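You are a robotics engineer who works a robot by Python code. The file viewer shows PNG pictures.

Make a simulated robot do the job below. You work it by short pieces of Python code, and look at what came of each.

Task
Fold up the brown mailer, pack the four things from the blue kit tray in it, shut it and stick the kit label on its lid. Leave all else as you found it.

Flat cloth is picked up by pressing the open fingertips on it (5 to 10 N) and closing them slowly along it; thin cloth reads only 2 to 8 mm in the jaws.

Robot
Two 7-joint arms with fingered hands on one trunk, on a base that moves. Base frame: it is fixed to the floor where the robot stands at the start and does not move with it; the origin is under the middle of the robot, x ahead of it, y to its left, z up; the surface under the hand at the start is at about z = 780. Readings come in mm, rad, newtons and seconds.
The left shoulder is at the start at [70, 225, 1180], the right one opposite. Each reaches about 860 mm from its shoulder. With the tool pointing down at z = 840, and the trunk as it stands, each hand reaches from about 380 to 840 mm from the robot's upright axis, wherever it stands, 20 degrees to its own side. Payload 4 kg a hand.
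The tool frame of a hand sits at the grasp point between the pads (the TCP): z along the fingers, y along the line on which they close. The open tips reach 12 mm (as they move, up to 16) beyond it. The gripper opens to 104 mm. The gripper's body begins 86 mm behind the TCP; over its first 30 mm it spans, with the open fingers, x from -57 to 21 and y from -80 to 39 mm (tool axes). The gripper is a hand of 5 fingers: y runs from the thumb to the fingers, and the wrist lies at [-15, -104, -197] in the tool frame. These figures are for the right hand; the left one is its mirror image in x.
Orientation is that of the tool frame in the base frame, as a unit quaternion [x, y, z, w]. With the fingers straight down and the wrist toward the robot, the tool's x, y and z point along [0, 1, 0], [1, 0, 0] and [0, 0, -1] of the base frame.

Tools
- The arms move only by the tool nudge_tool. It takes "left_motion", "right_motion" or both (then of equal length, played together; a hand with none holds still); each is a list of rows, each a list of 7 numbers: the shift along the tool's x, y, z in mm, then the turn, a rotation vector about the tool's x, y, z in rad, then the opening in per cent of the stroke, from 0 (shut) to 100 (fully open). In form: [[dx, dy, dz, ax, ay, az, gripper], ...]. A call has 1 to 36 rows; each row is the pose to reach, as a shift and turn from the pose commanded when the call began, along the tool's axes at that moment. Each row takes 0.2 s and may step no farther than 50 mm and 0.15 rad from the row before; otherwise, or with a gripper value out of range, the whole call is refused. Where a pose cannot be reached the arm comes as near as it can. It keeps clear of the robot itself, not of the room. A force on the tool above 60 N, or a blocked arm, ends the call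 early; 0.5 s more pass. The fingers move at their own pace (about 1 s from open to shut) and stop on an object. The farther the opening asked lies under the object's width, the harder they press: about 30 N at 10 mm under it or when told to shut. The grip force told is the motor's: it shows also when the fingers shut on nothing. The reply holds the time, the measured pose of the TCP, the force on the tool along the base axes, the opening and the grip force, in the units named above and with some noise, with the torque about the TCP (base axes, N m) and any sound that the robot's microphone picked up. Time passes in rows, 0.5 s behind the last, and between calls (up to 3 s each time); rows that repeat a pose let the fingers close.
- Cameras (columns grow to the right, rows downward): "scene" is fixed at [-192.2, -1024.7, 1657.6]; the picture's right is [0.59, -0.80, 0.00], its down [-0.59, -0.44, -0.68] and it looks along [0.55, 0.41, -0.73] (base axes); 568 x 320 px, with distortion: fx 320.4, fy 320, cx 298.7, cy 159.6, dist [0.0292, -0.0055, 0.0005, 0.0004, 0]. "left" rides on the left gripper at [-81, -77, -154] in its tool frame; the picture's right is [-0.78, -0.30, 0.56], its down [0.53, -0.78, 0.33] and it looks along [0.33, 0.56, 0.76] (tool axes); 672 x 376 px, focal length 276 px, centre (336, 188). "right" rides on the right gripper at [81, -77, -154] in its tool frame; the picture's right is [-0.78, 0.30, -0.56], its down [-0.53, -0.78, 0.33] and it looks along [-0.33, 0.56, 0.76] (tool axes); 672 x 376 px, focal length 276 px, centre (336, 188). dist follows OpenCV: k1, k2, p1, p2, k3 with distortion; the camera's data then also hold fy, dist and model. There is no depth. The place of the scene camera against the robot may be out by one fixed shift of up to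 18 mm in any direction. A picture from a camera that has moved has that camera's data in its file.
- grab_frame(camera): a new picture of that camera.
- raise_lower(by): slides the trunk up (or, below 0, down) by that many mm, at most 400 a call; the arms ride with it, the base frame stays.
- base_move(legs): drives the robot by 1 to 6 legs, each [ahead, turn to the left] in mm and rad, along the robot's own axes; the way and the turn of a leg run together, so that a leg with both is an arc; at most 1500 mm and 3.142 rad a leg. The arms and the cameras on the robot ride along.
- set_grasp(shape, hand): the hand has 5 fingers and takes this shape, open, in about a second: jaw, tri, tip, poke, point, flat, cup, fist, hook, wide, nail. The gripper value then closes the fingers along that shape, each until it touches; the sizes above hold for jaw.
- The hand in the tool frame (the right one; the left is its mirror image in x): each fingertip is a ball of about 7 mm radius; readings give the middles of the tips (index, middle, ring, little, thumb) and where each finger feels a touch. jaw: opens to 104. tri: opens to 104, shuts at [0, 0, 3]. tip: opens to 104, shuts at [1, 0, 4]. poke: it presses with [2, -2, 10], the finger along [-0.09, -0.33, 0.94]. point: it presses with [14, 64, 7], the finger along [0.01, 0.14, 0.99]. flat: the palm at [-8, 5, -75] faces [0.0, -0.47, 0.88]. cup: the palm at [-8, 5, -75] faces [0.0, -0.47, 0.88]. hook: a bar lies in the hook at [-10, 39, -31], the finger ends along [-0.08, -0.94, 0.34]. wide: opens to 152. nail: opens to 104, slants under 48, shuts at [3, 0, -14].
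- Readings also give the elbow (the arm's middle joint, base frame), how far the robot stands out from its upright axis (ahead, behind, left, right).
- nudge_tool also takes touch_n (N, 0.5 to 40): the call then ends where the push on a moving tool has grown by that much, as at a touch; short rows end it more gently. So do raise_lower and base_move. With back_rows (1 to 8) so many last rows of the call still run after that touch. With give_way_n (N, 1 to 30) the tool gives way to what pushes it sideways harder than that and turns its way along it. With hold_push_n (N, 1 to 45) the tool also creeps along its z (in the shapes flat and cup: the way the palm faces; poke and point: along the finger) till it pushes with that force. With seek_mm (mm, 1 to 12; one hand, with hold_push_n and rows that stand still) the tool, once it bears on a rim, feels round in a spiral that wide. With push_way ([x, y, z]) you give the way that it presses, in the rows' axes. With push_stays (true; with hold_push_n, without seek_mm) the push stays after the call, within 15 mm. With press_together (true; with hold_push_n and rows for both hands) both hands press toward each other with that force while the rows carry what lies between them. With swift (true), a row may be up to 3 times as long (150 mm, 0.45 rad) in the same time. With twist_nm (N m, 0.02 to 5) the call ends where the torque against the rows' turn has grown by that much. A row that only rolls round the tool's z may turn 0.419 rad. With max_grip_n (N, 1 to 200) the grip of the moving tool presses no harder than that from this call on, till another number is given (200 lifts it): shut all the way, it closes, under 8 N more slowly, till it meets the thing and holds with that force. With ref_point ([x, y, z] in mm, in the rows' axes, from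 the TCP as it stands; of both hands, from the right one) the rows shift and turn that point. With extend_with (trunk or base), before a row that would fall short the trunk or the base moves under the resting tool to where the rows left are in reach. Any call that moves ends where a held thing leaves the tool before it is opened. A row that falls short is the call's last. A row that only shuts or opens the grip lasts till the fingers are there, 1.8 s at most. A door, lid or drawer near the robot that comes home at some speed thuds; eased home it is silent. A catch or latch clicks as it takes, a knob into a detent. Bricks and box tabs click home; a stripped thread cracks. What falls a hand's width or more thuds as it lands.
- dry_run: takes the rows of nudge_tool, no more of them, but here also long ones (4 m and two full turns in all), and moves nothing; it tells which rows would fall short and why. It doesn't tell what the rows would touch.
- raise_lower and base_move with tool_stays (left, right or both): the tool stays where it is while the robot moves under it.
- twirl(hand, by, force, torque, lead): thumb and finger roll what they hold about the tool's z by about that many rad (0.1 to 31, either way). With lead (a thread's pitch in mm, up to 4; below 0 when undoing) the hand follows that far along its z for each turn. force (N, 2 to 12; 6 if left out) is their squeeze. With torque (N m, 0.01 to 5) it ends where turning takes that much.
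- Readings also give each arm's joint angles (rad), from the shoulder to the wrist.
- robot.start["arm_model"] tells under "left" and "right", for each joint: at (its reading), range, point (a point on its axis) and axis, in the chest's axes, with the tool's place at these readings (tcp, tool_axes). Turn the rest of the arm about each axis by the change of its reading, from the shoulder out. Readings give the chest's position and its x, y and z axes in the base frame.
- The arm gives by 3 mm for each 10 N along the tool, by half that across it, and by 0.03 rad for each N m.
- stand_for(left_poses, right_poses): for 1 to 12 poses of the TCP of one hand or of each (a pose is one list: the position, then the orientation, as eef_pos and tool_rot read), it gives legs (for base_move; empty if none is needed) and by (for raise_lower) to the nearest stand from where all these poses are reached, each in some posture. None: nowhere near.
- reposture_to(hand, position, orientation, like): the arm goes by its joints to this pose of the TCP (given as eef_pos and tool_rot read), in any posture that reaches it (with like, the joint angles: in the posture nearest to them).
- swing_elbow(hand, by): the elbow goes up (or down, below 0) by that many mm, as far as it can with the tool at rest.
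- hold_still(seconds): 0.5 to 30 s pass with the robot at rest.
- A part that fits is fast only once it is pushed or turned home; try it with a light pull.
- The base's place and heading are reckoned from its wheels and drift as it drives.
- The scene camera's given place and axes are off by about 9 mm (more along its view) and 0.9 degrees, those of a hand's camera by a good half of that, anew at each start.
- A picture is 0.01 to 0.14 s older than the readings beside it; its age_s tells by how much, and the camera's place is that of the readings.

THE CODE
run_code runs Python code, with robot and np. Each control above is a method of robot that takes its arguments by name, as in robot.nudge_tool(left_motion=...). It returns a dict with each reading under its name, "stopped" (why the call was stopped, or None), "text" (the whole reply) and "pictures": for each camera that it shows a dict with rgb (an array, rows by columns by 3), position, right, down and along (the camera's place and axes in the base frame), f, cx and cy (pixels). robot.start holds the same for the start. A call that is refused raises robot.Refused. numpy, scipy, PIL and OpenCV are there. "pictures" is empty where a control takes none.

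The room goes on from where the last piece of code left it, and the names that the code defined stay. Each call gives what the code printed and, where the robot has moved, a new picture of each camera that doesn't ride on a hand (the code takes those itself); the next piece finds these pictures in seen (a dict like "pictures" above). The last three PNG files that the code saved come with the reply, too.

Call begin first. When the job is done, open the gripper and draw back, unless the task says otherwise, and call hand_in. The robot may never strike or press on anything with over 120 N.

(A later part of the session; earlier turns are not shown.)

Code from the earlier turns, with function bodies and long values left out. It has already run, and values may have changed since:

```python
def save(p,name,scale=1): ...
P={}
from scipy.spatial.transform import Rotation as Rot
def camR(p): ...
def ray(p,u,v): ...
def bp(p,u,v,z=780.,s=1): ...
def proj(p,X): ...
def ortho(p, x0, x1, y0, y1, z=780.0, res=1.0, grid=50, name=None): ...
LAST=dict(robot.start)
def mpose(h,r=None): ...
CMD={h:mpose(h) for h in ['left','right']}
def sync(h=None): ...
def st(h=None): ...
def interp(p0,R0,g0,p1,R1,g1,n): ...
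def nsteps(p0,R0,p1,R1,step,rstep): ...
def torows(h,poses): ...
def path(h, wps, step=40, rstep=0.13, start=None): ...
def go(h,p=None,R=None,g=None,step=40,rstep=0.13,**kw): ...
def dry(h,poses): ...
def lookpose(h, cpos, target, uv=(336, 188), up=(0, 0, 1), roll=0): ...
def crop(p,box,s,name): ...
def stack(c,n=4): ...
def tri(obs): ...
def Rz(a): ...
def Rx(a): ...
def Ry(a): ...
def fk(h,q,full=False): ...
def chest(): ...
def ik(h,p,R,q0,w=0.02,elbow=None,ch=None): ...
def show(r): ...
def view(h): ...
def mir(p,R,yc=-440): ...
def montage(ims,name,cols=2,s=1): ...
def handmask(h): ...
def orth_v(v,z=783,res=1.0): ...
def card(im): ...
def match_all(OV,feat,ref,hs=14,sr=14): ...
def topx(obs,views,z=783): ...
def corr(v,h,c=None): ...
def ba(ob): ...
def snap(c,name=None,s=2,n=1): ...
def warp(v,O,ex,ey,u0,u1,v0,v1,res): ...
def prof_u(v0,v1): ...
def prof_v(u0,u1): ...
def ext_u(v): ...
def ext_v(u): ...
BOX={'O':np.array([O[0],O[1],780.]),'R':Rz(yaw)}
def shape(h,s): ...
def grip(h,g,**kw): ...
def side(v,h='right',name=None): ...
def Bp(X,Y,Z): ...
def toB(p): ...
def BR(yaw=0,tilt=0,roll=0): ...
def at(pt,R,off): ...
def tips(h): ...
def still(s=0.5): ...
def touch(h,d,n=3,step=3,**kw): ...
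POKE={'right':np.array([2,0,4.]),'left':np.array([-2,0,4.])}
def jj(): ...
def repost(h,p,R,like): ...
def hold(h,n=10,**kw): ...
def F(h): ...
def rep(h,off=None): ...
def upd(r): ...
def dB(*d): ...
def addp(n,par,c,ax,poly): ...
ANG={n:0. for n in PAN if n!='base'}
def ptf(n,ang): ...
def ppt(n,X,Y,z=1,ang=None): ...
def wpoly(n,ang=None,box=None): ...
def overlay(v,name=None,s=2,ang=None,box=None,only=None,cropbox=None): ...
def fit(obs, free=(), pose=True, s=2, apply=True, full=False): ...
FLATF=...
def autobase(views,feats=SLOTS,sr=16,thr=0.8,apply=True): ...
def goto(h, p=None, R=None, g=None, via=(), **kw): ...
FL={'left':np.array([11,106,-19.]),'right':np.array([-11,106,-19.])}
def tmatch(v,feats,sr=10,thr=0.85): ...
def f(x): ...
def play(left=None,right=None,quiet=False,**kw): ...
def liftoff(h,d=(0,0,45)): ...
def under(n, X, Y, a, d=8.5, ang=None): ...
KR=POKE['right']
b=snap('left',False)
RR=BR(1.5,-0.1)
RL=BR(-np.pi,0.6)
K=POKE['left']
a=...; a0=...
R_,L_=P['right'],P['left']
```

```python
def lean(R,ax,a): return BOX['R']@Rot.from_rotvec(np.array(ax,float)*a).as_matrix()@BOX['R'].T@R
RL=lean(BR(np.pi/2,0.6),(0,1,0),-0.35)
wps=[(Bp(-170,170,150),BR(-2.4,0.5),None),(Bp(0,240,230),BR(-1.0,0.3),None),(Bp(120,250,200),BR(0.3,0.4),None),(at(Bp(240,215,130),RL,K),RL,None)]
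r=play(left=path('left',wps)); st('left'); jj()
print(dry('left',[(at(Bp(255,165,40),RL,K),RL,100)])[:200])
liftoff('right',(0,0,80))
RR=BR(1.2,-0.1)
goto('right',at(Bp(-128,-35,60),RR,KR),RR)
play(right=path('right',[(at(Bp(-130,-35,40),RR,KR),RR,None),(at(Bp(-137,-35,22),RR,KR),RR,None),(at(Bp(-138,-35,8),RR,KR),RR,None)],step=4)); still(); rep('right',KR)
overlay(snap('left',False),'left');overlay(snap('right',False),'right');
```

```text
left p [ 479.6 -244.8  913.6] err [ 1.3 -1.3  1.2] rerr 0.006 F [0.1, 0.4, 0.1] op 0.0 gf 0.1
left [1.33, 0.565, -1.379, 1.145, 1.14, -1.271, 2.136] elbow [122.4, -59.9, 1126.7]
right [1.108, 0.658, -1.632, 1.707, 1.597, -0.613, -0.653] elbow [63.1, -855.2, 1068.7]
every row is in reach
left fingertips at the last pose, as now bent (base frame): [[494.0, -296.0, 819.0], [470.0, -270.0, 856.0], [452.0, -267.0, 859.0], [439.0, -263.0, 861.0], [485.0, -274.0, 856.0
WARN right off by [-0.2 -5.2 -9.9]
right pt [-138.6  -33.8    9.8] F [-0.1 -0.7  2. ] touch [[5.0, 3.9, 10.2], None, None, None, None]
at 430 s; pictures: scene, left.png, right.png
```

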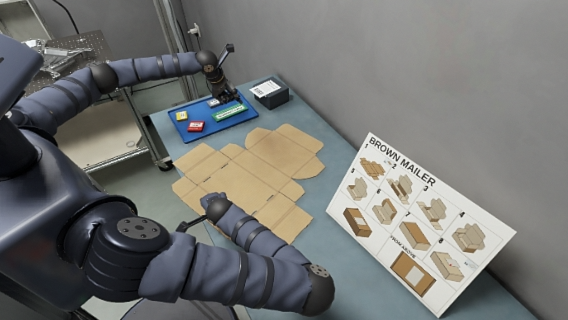

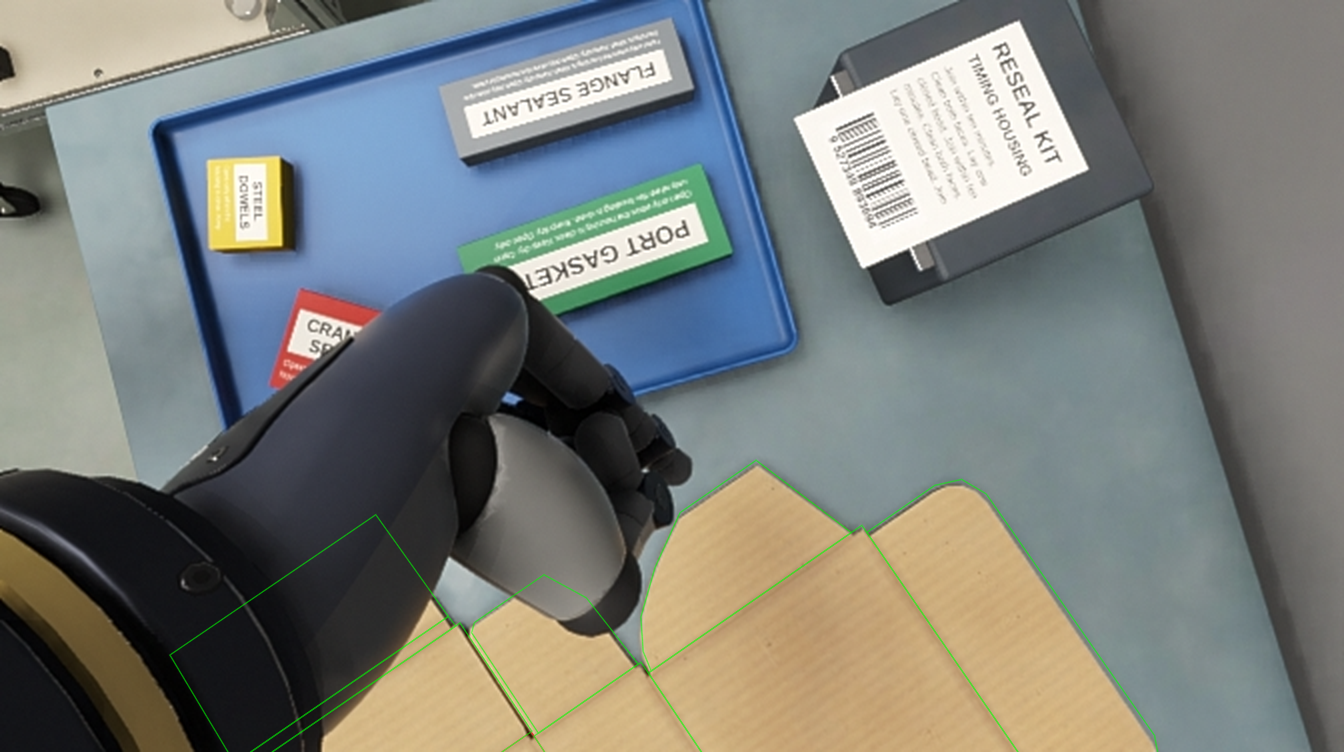

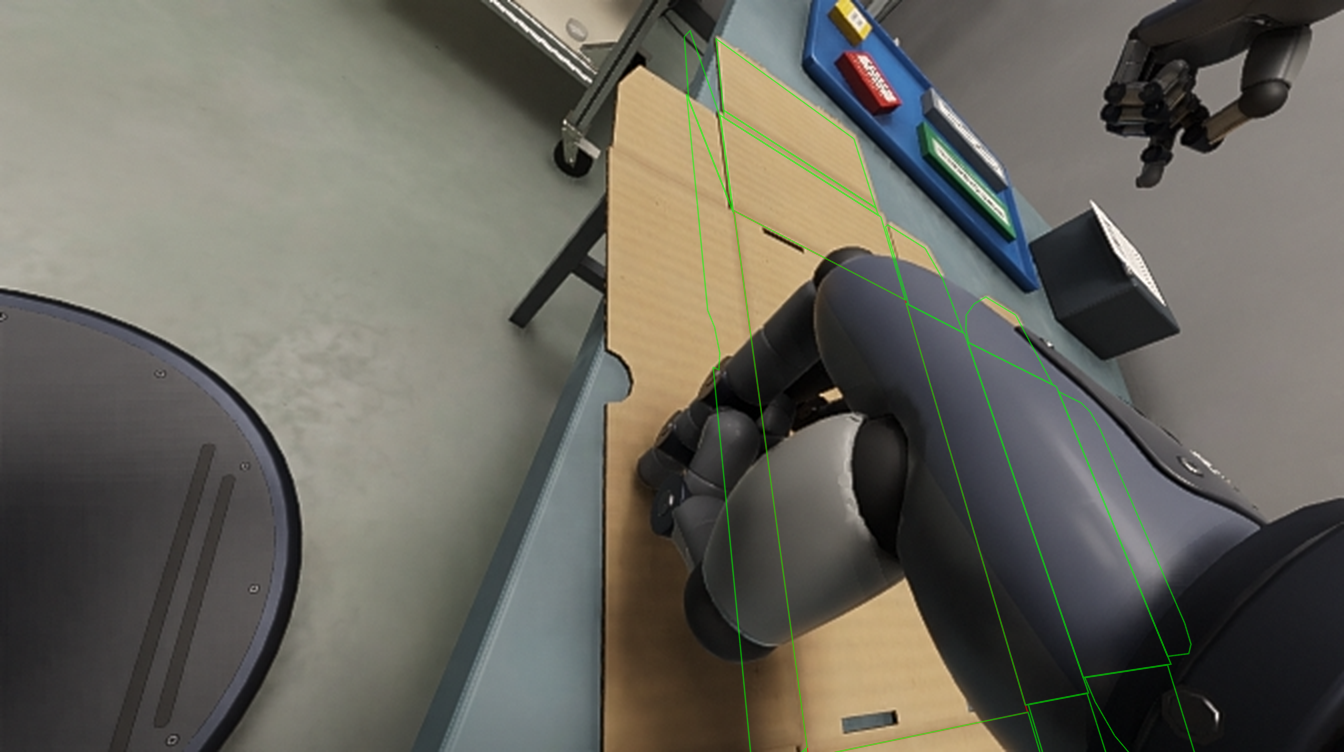

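```python
TRAYV=[P['left']]
liftoff('right',(0,0,70))
RL=BR(-2.0,-0.15)
wps=[(Bp(150,200,200),BR(0.3,0.3),None),(Bp(110,120,170),BR(-1.0,0.1),None),(at(Bp(108,30,90),RL,K),RL,None)]
r=play(left=path('left',wps)); st('left')
RR=BR(np.pi,0.6)
goto('right',at(Bp(-175,60,50),RR,KR),RR,via=[(Bp(-160,0,100),BR(2.2,0.4),None)]); jj()
a=snap('right',False); b=snap('left',False)
autobase([a,b],[f for f in FLATF if f[0]>-80],sr=12); ANG['F']=12
overlay(b,'left');overlay(a,'right');
```

```text
left p [ 341.1 -424.   872.3] err [ 1.3 -1.4 -1.7] rerr 0.002 F [0.1, 0.5, -0.4] op 0.0 gf 0.1
left [1.216, 0.229, -1.262, 0.813, 1.967, -1.461, -1.573] elbow [146.9, -162.3, 1084.3]
right [1.382, -0.049, -1.883, 1.95, 1.316, -1.346, -1.054] elbow [151.0, -636.2, 1127.3]
n 4 shift [-0.6  1.3] deg -0.05 res [0.2 0.1 0.7 0.9]
O [ 227.5 -443.9  780. ] yaw -3.68
at 443 s; pictures: scene, left.png, right.png
```

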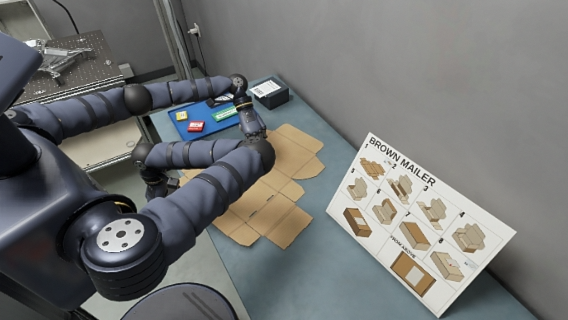

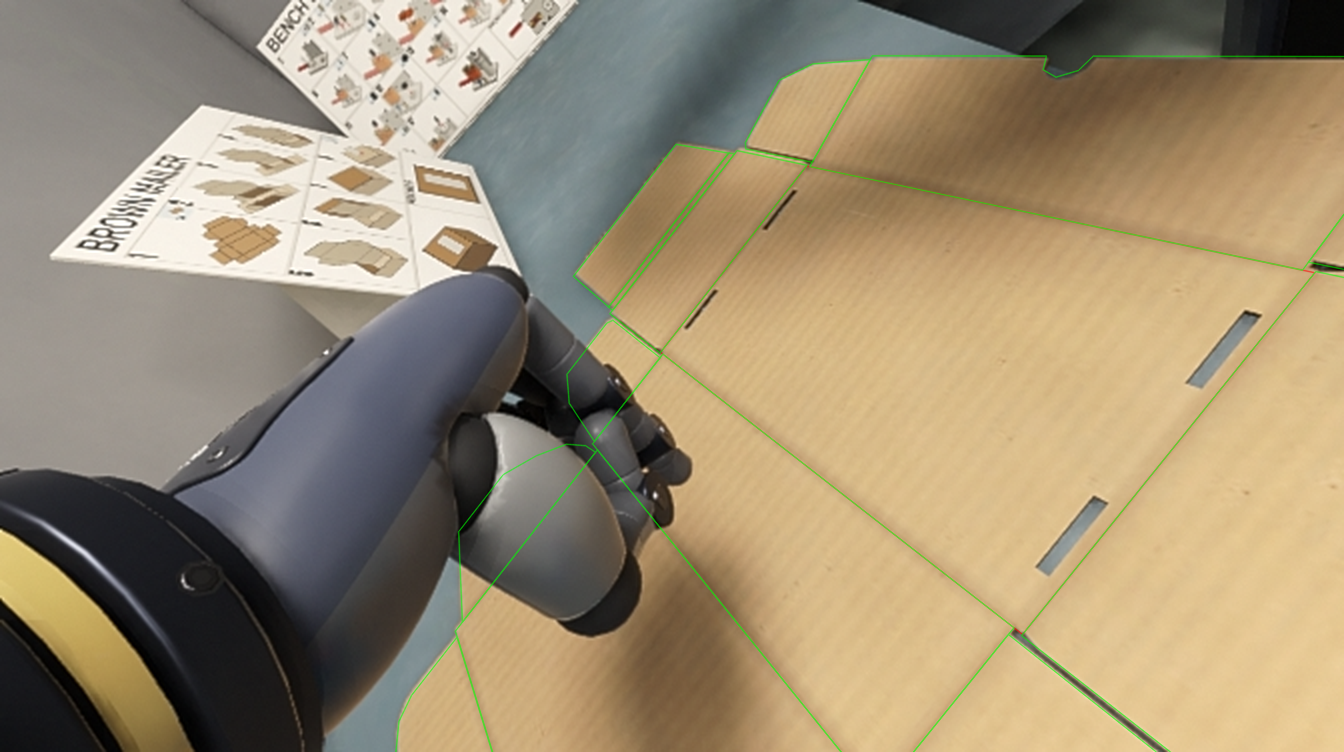

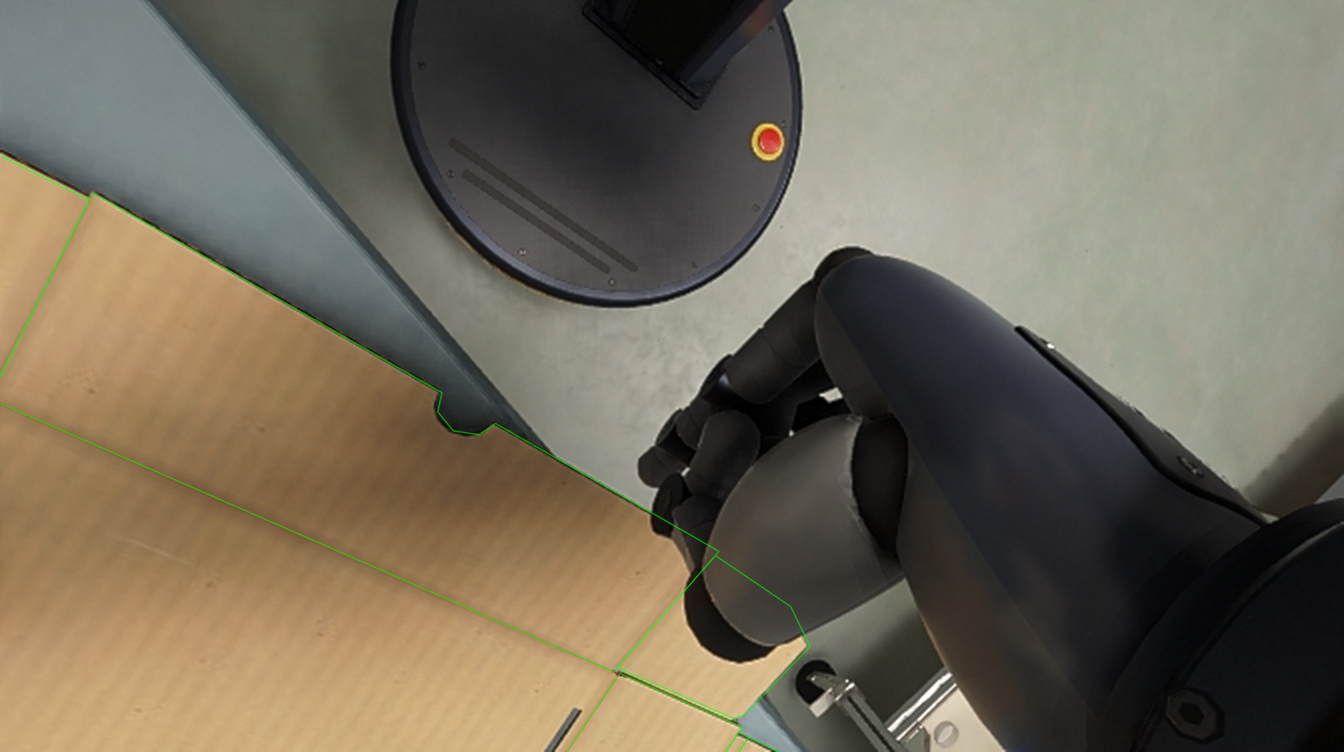

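```python
goto('left',at(Bp(103,35,15),RL,K),RL)
r=upd(robot.swing_elbow(hand='left',by=60)); show(r); jj()
hold('left',12); rep('left',K)
def aboutB(p,a):
    c=np.array([77.5,0,1.]); return c+Ry(np.radians(a))@(np.array(p,float)-c)
play(right=path('right',[(at(Bp(-172,60,2),RR,KR),RR,None),(at(Bp(-143,60,2),RR,KR),RR,None)],step=10))
a0=-2
for a in [8,20,35]:
    an=dict(ANG); an['F']=18
    play(right=path('right',[(at(Bp(*aboutB(ppt('F',-142,60,-7.5,an),b)),RR,KR),RR,None) for b in np.linspace(a0,a,5)[1:]],step=9)); still(); a0=a; print(a,end=' ');rep('right',KR); rep('left',K)
snap('left');snap('right');
```

```text
left [1.351, 0.155, -2.023, 0.66, 2.688, -1.234, -1.901] elbow [157.7, -186.5, 1113.0]
right [1.382, -0.047, -1.883, 1.95, 1.316, -1.344, -1.052] elbow [151.0, -636.2, 1127.3]
left pt [102.3  32.3  10.1] F [-2.3  0.1  8.1] touch [[-4.8, 3.1, 11.5], None, None, None, None]
8 right pt [-137.9   60.2   45.5] F [ 0.  -0.  -0.5] touch [[2.7, -3.2, -3.8], None, None, None, None]
left pt [103.9  32.8   7.3] F [-1.4 -1.3 12.3] touch [[-7.0, -6.5, 8.5], None, None, None, None]
20 right pt [-122.7   61.5   89.8] F [-0.4  0.5 -2.2] touch [[2.9, -10.0, 0.2], None, None, None, None]
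left pt [104.1  32.8   7.4] F [-0.7 -1.6 12.8] touch [[-7.4, -6.0, 7.4], None, None, None, None]
35 right pt [-94.5  60.1 136.4] F [-1.4 -0.  -1. ] touch [[3.0, -7.2, 1.7], None, None, None, None]
left pt [104.2  32.9   7.6] F [-0.3 -1.3 11.9] touch [[-6.6, -6.7, 8.0], None, None, None, None]
at 457 s; pictures: scene, left.png, right.png
```

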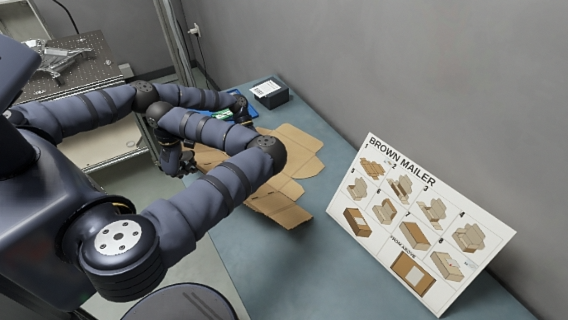

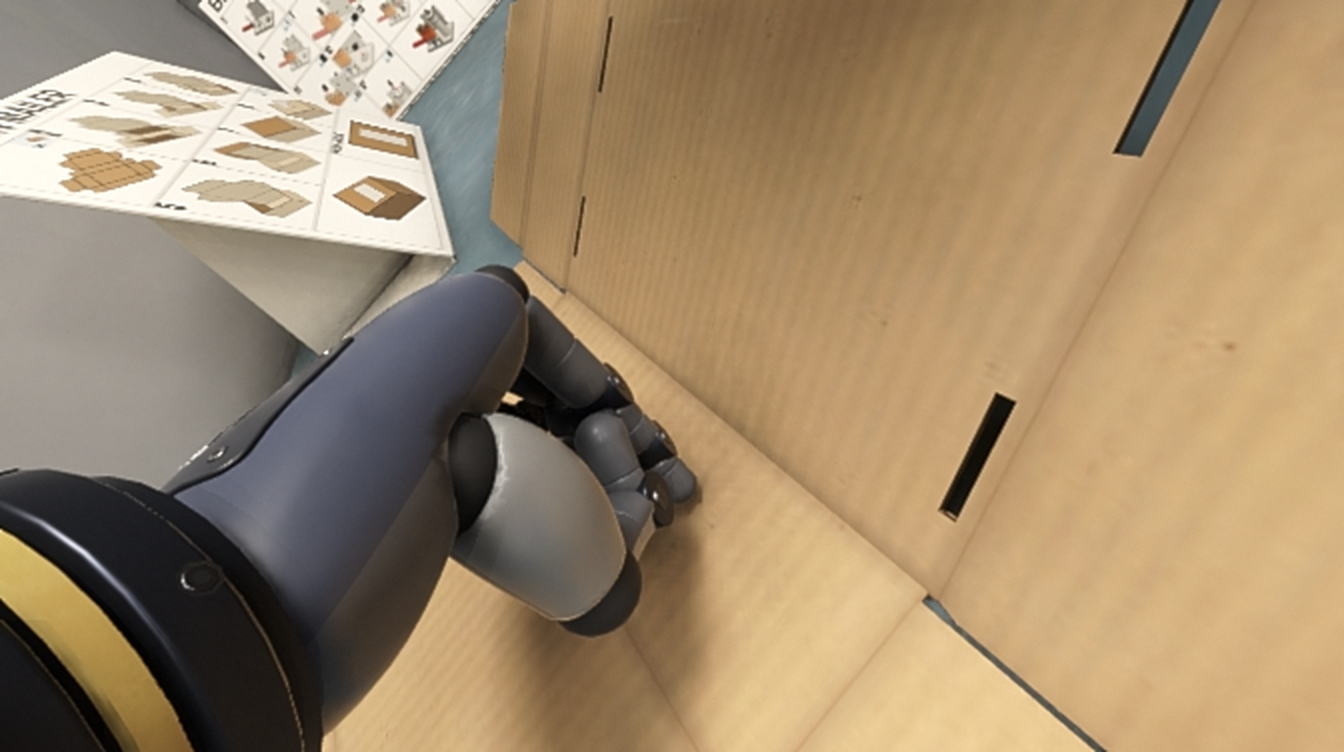

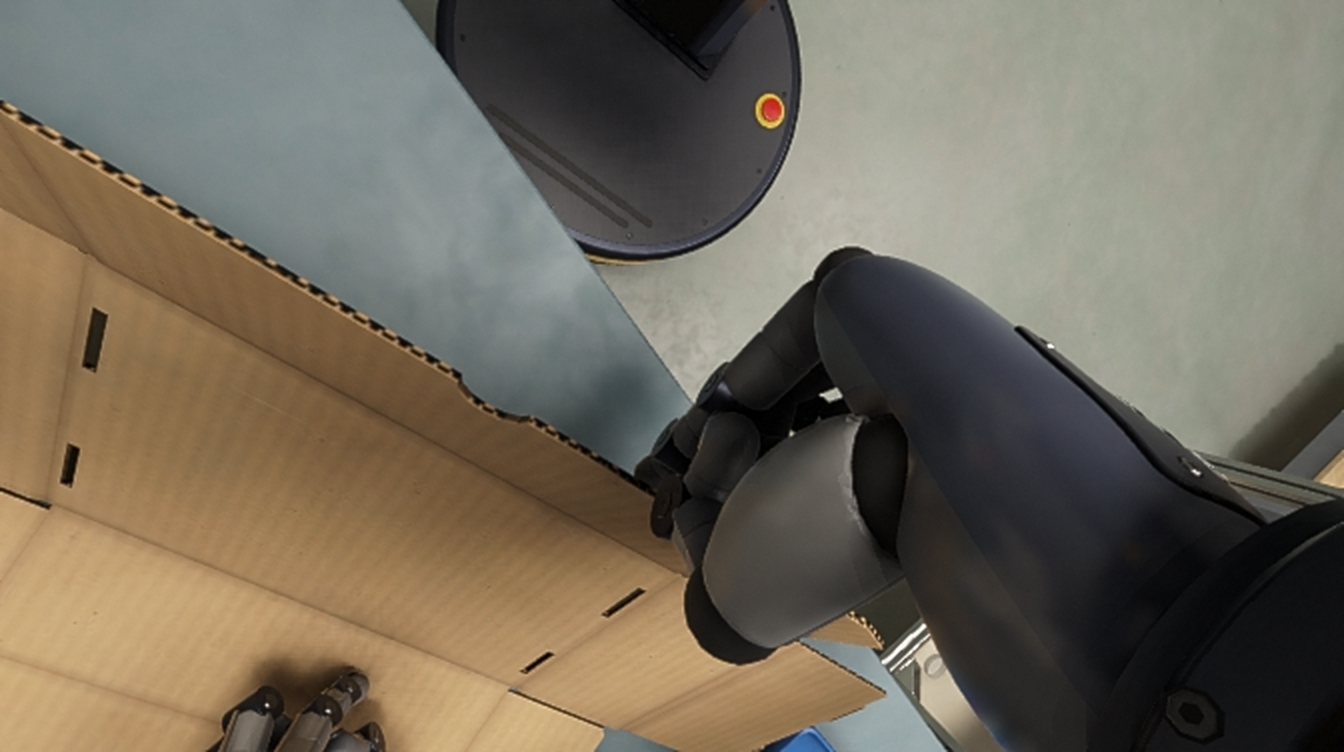

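```python
an=dict(ANG); an['F']=22
for a in [48,62]:
    play(right=path('right',[(at(Bp(*aboutB(ppt('F',-137,60,-7.5,an),b)),RR,KR),RR,None) for b in np.linspace(a0,a,5)[1:]],step=9)); still(); a0=a; print(a,end=' ');rep('right',KR); rep('left',K)
snap('left','l1');snap('right','r1')
play(right=path('right',[(at(Bp(*aboutB(ppt('F',-140,60,-7.5,an),b)),RR,KR),RR,None) for b in np.linspace(a0,15,8)[1:]],step=15))
go('right',CMD['right'][0]+dB(-45,0,0))
snap('right');
```

```text
48 right pt [-55.   61.3 170.2] F [-2.1 -0.3  0.6] touch [[2.2, -2.5, 5.9], None, None, None, None]
left pt [105.7  34.2   6.3] F [ 0.6 -0.4 12.9] touch [[-6.7, -5.9, 8.2], None, None, None, None]
62 right pt [-10.2  58.8 197.8] F [-1.7  0.2  0.1] touch [[2.2, -5.6, 5.4], None, None, None, None]
left pt [105.9  34.3   6.3] F [ 0.3 -0.5 12.8] touch [[-7.2, -5.8, 8.1], None, None, None, None]
at 467 s; pictures: scene, l1.png, r1.png, right.png
```

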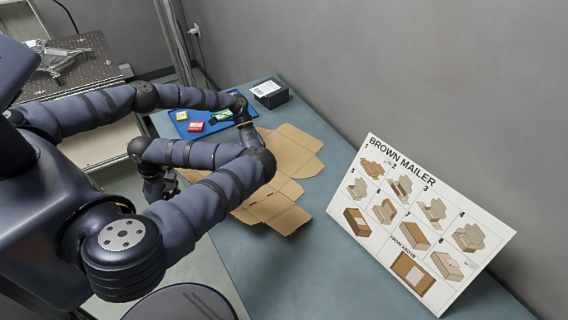

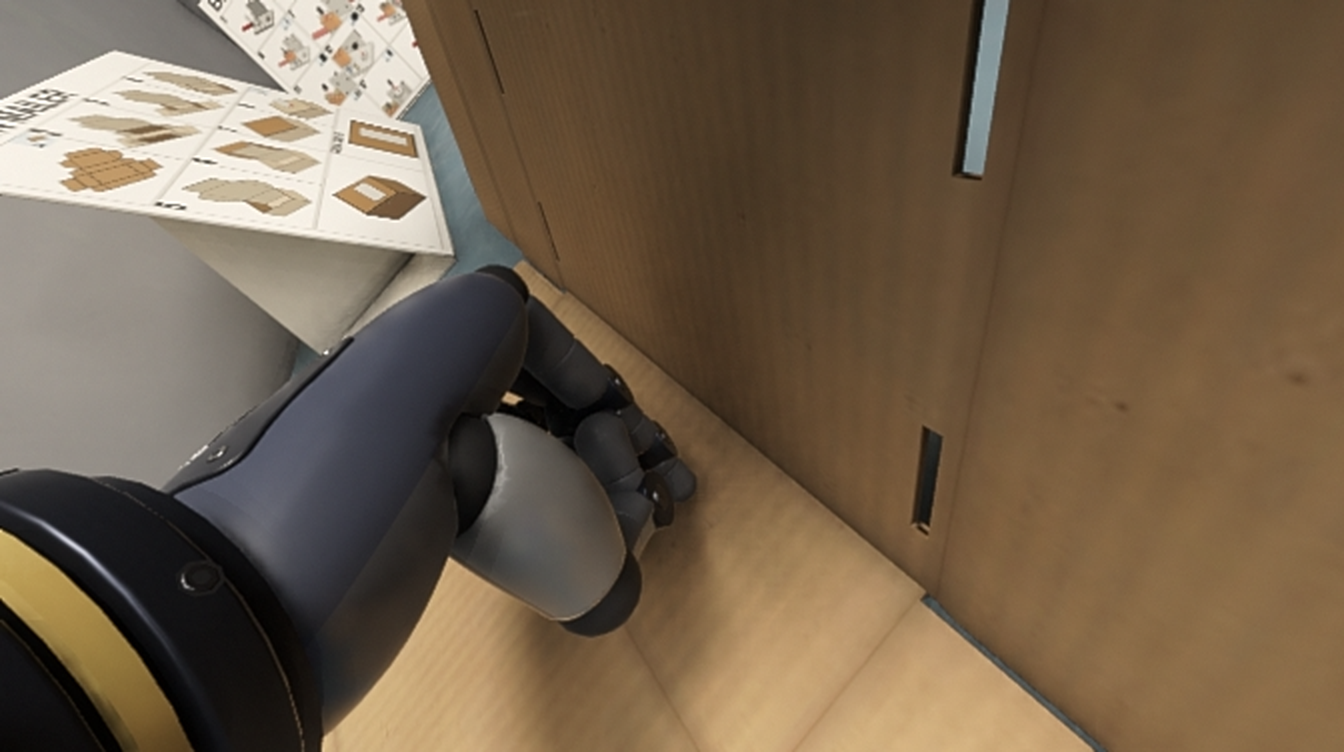

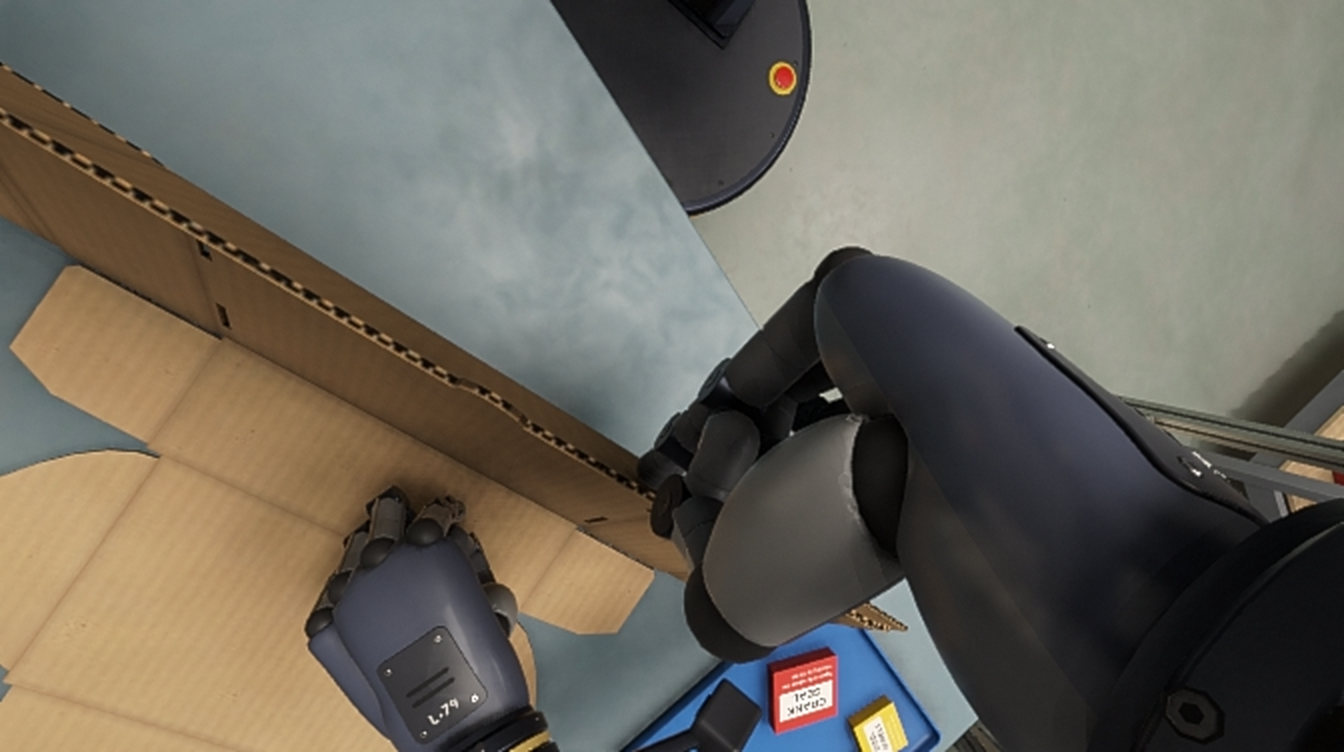

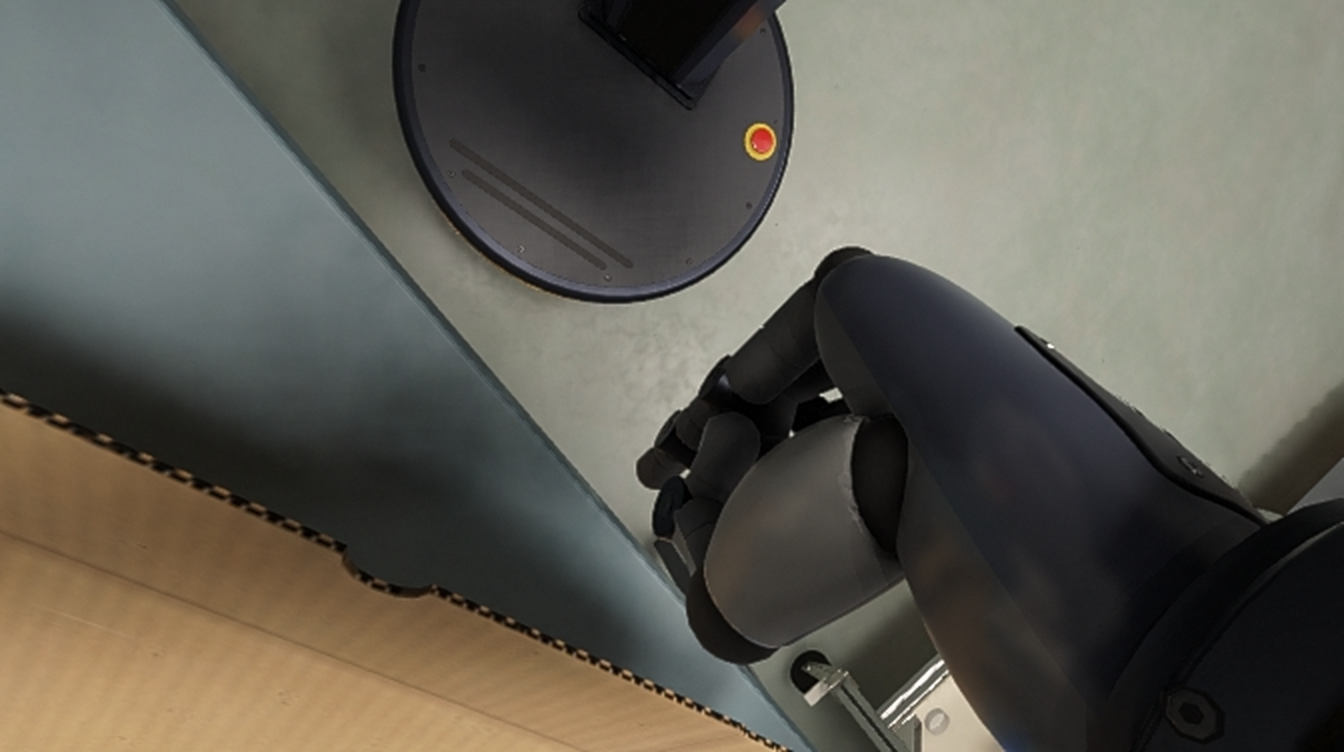

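```python
goto('right',Bp(-230,-190,200),BR(1.4,0.0),via=[(Bp(-200,-40,160),BR(2.5,0.5),None)])
liftoff('left',(0,0,75))
snap('left','l1')
RL=BR(-1.8,-0.15)
goto('left',at(Bp(25,70,60),RL,K),RL)
go('left',at(Bp(20,70,9),RL,K),RL,step=5); still(); rep('left',K)
shape('right','flat')
ANG['B']=22; ANG['F']=15
overlay(snap('left',False),'left');overlay(snap('right',False),'right');
```

```text
>> right hand out of reach, approached as far as the arm can: row 10 (row 10: joint 4 at its end (1 is at the shoulder); short by 13.0 mm and 0.087 rad)
WARN left off by [ 1.8  3.4 -9.6]
left pt [19.  68.4  9.9] F [ 0.5  0.2 -0.1] touch None
at 476 s; pictures: scene, l1.png, left.png, right.png
```

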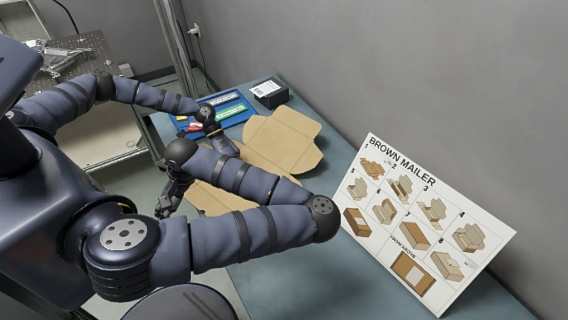

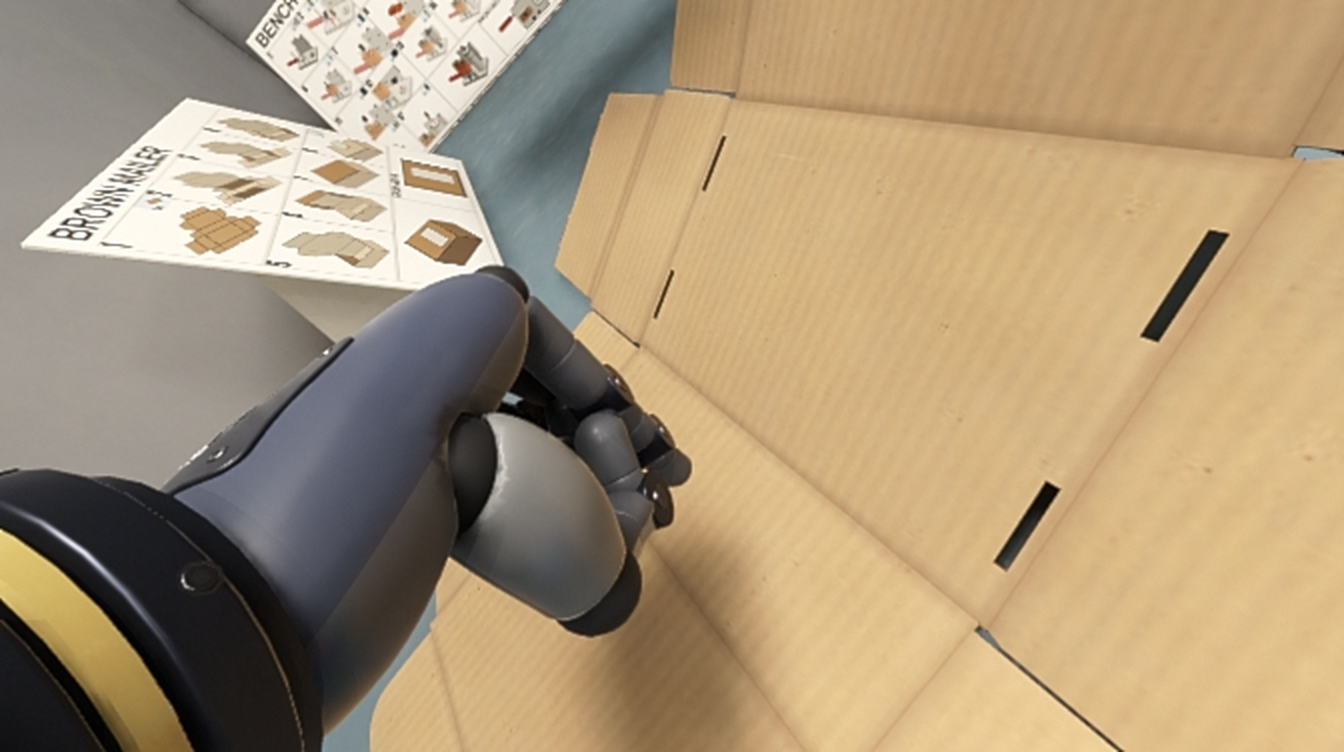

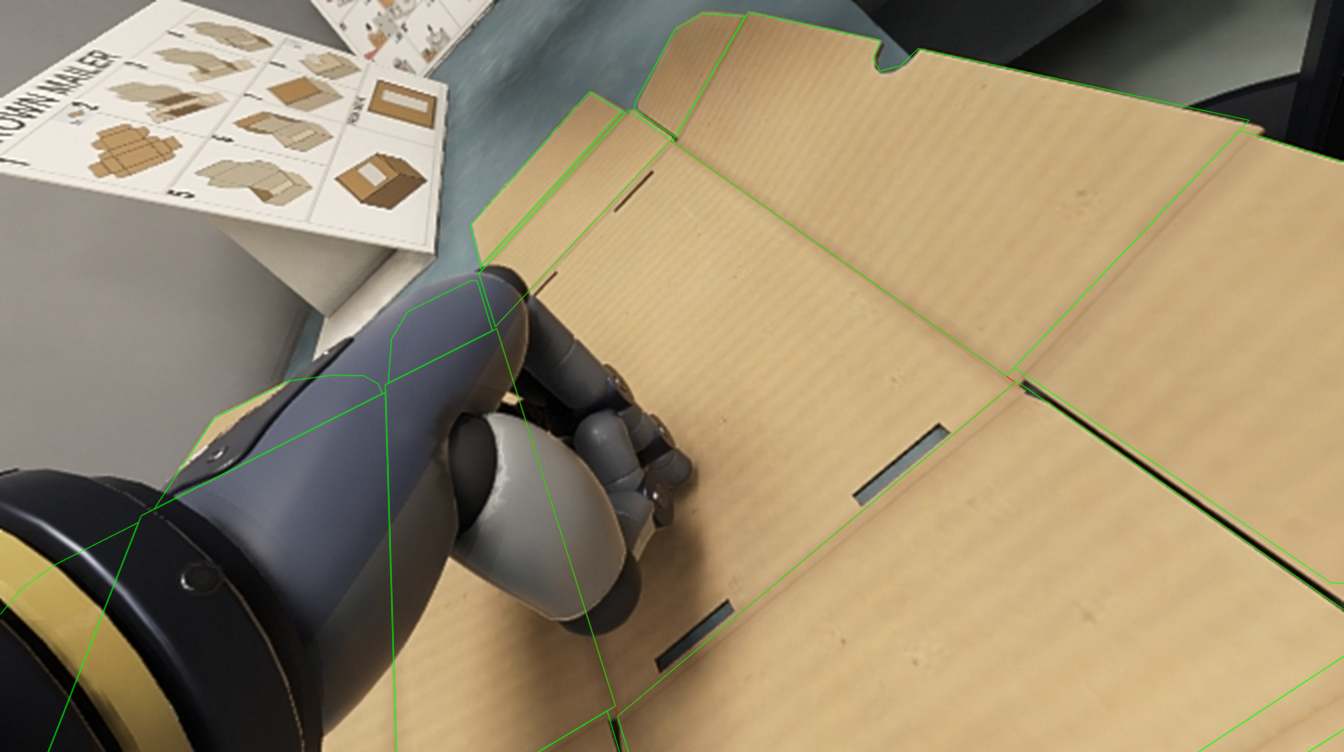

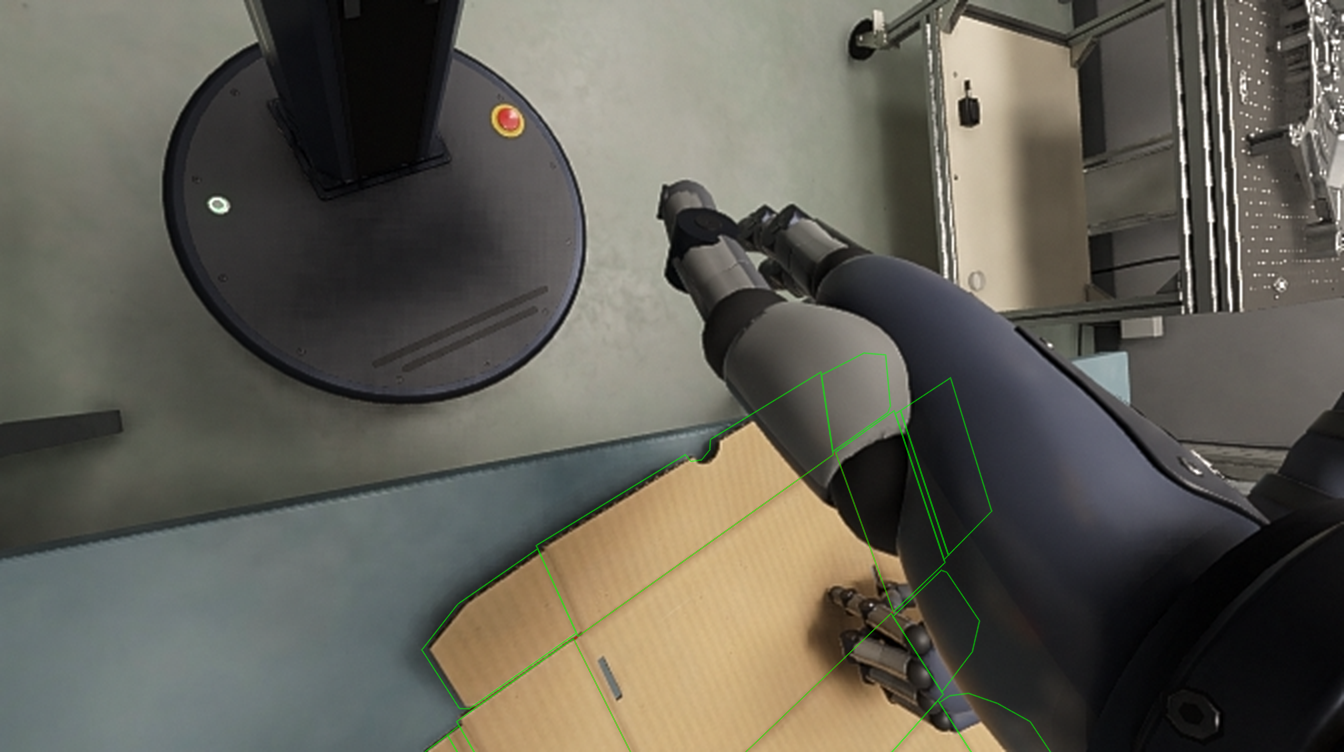

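```python
RR=BR(1.0,-0.35); FR=FL['right']
wps=[(Bp(-130,-100,170),BR(1.8,0.2),None),(at(Bp(5,-15,110),RR,FR),RR,None),(at(Bp(5,-15,25),RR,FR),RR,None)]
pp=path('right',wps); print(dry('right',pp)[:200])
r=play(right=pp); st('right'); jj()
go('right',at(Bp(5,-15,2),RR,FR),RR,step=5); still(); rep('right',FR)
RL=lean(BR(np.pi/2,0.6),(0,1,0),-0.3)
wps=[(CMD['left'][0]+[0,0,60],None,None),(Bp(20,220,200),BR(-0.8,0.2),None),(Bp(120,250,200),BR(0.4,0.4),None),(at(Bp(235,225,130),RL,K),RL,None)]
r=play(left=path('left',wps)); st('left'); jj()
overlay(snap('left',False),'left');overlay(snap('right',False),'right');
```

```text
every row is in reach
right fingertips at the last pose, as now bent (base frame): [[205.0, -457.0, 804.0], [228.0, -463.0, 795.0], [241.0, -483.0, 800.0], [242.0, -515.0, 801.0], [152.0, -474.0, 813.
right p [ 167.8 -529.7  751.6] err [ 0.3 -2.1  0.8] rerr 0.006 F [0.7, 0.7, 0.4] op 0.4 gf 0.1
left [1.292, 0.592, -1.824, 1.386, 2.306, -0.853, -1.501] elbow [114.8, -50.1, 1108.7]
right [0.424, 0.922, -1.201, 1.969, 0.543, -0.305, 0.229] elbow [-83.5, -915.4, 1001.5]
right pt [  4.  -15.4   5.1] F [ 0.4 -0.5  3.3] touch [[11.8, 95.4, -20.1], [-11.7, 105.7, -16.2], [-32.5, 96.0, -20.2], None, None]
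left p [ 473.5 -232.2  913.2] err [-0.2 -0.2  0.6] rerr 0.012 F [-1.1, 1.2, 0.0] op 0.0 gf 0.1
left [1.698, 0.524, -2.1, 1.121, 1.686, -0.974, 2.15] elbow [136.1, -69.2, 1222.1]
right [0.393, 0.883, -1.211, 1.887, 0.518, -0.234, 0.208] elbow [-86.7, -909.4, 990.5]
at 489 s; pictures: scene, left.png, right.png
```

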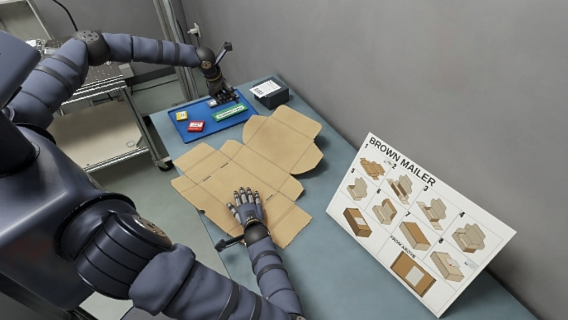

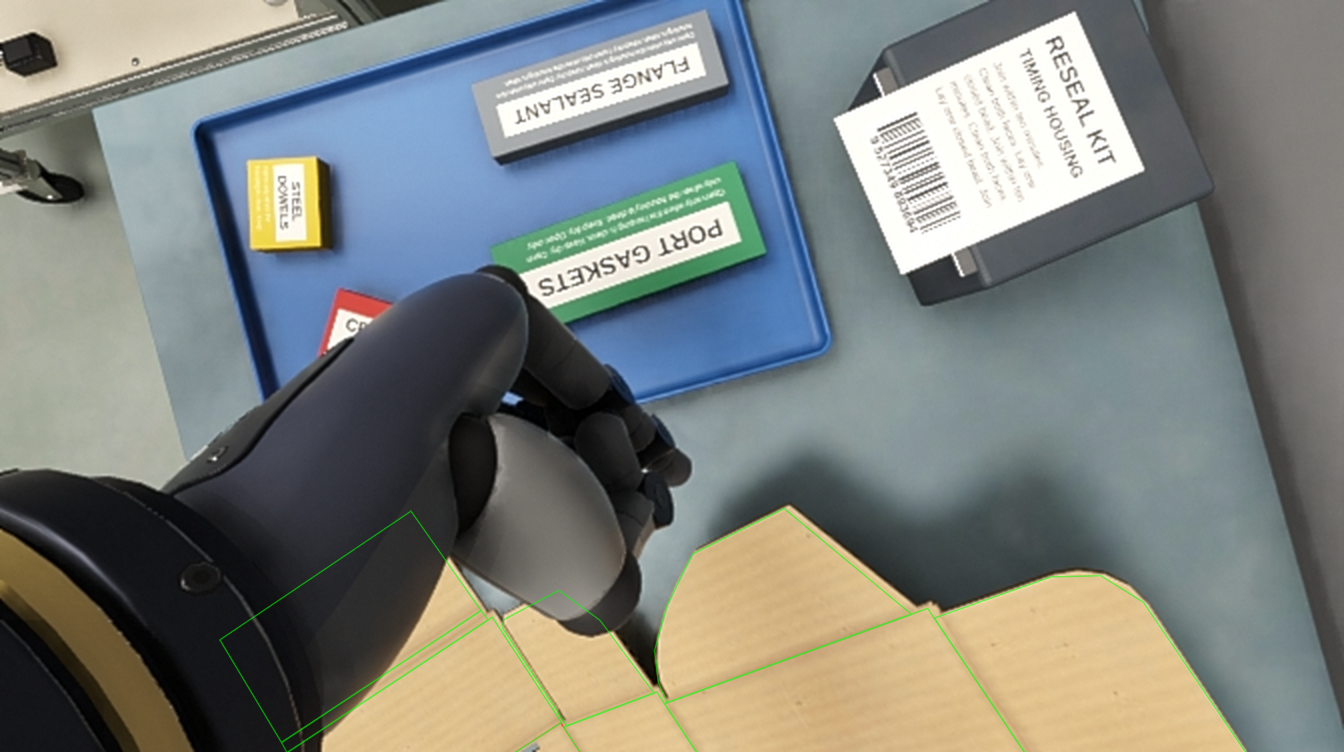

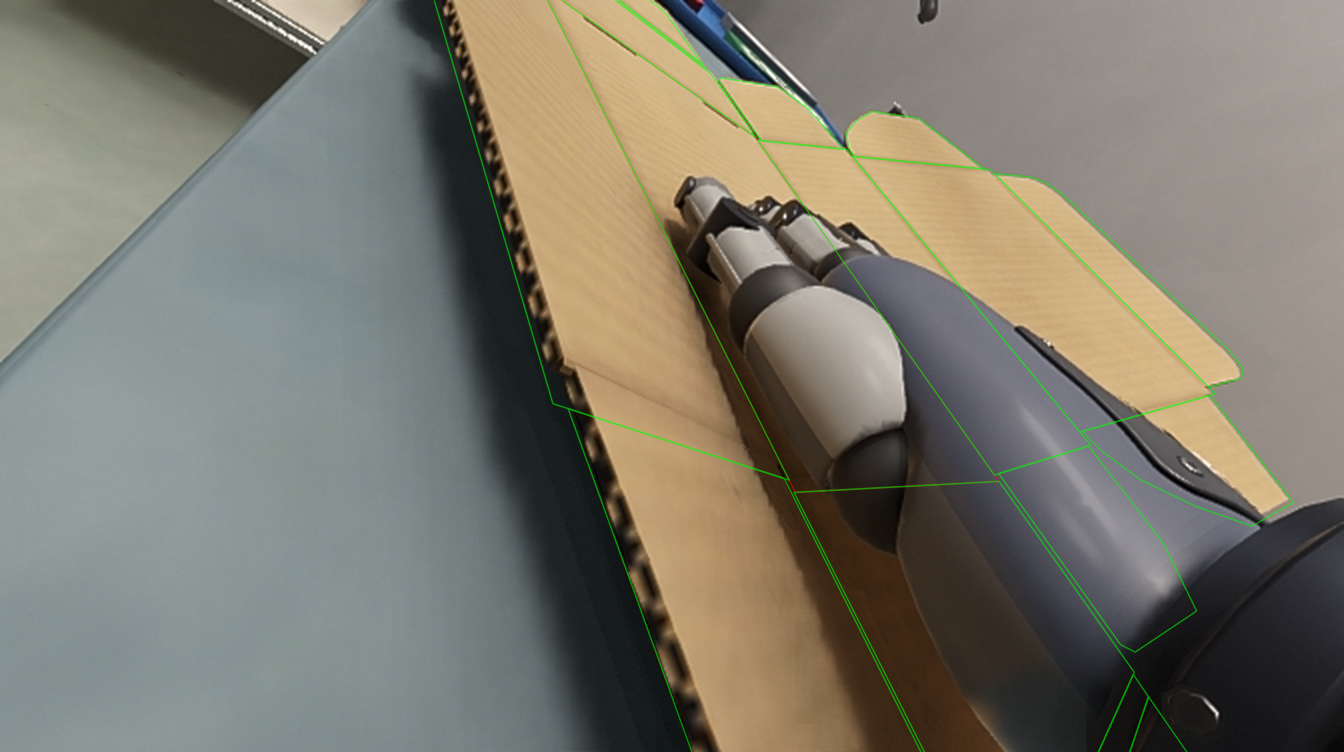

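```python
BOX['O']=Bp(1,2,0)
hold('right',20); rep('right',FR)
def polar(phi,r,Y): return Bp(77.5+r*np.cos(np.radians(phi)),Y,1+r*np.sin(np.radians(phi)))
def RLf(phi): return lean(BR(np.pi/2,0.6),(0,1,0),-0.3*np.clip((80-phi)/60,0,1))
play(left=path('left',[(at(polar(15.5,178,205),RLf(15),K),RLf(15),None),(at(polar(15.5,178,163),RLf(15),K),RLf(15),None)],step=15)); st('left')
a0=15.5
for a in [30,55,80]:
    play(left=path('left',[(at(polar(b,177,162),RLf(b),K),RLf(b),None) for b in np.linspace(a0,a,6)[1:]],step=12)); still(); a0=a; print(a,end=' ');rep('left',K)
ANG['B']=70;ANG['L']=14;ANG['Dl']=14
overlay(snap('left',False),'left');overlay(snap('right',False),'right');
```

```text
right pt [  3.3 -18.5   4.2] F [ 0.5 -0.1 12.5] touch [[12.4, 96.4, -21.3], [-10.1, 106.2, -18.0], [-33.2, 97.1, -21.3], [-55.1, 74.6, -31.7], [26.0, 4.5, -64.6]]
left p [ 483.3 -295.4  832.8] err [-1.6 -2.5  1.7] rerr 0.007 F [0.4, -0.6, 0.2] op 0.0 gf 0.0
30 left pt [229.7 160.9  90.2] F [-0.1 -0.1 -0.2] touch [[-0.1, 4.4, -21.5], None, None, None, None]
55 left pt [178.1 162.4 145.3] F [ 1.   1.  -0.8] touch [[1.1, 0.7, -14.9], None, None, None, None]
80 left pt [108.8 161.5 174.7] F [ 1.1  0.3 -0.6] touch [[2.1, -8.1, -0.6], None, None, None, None]
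at 502 s; pictures: scene, left.png, right.png
```

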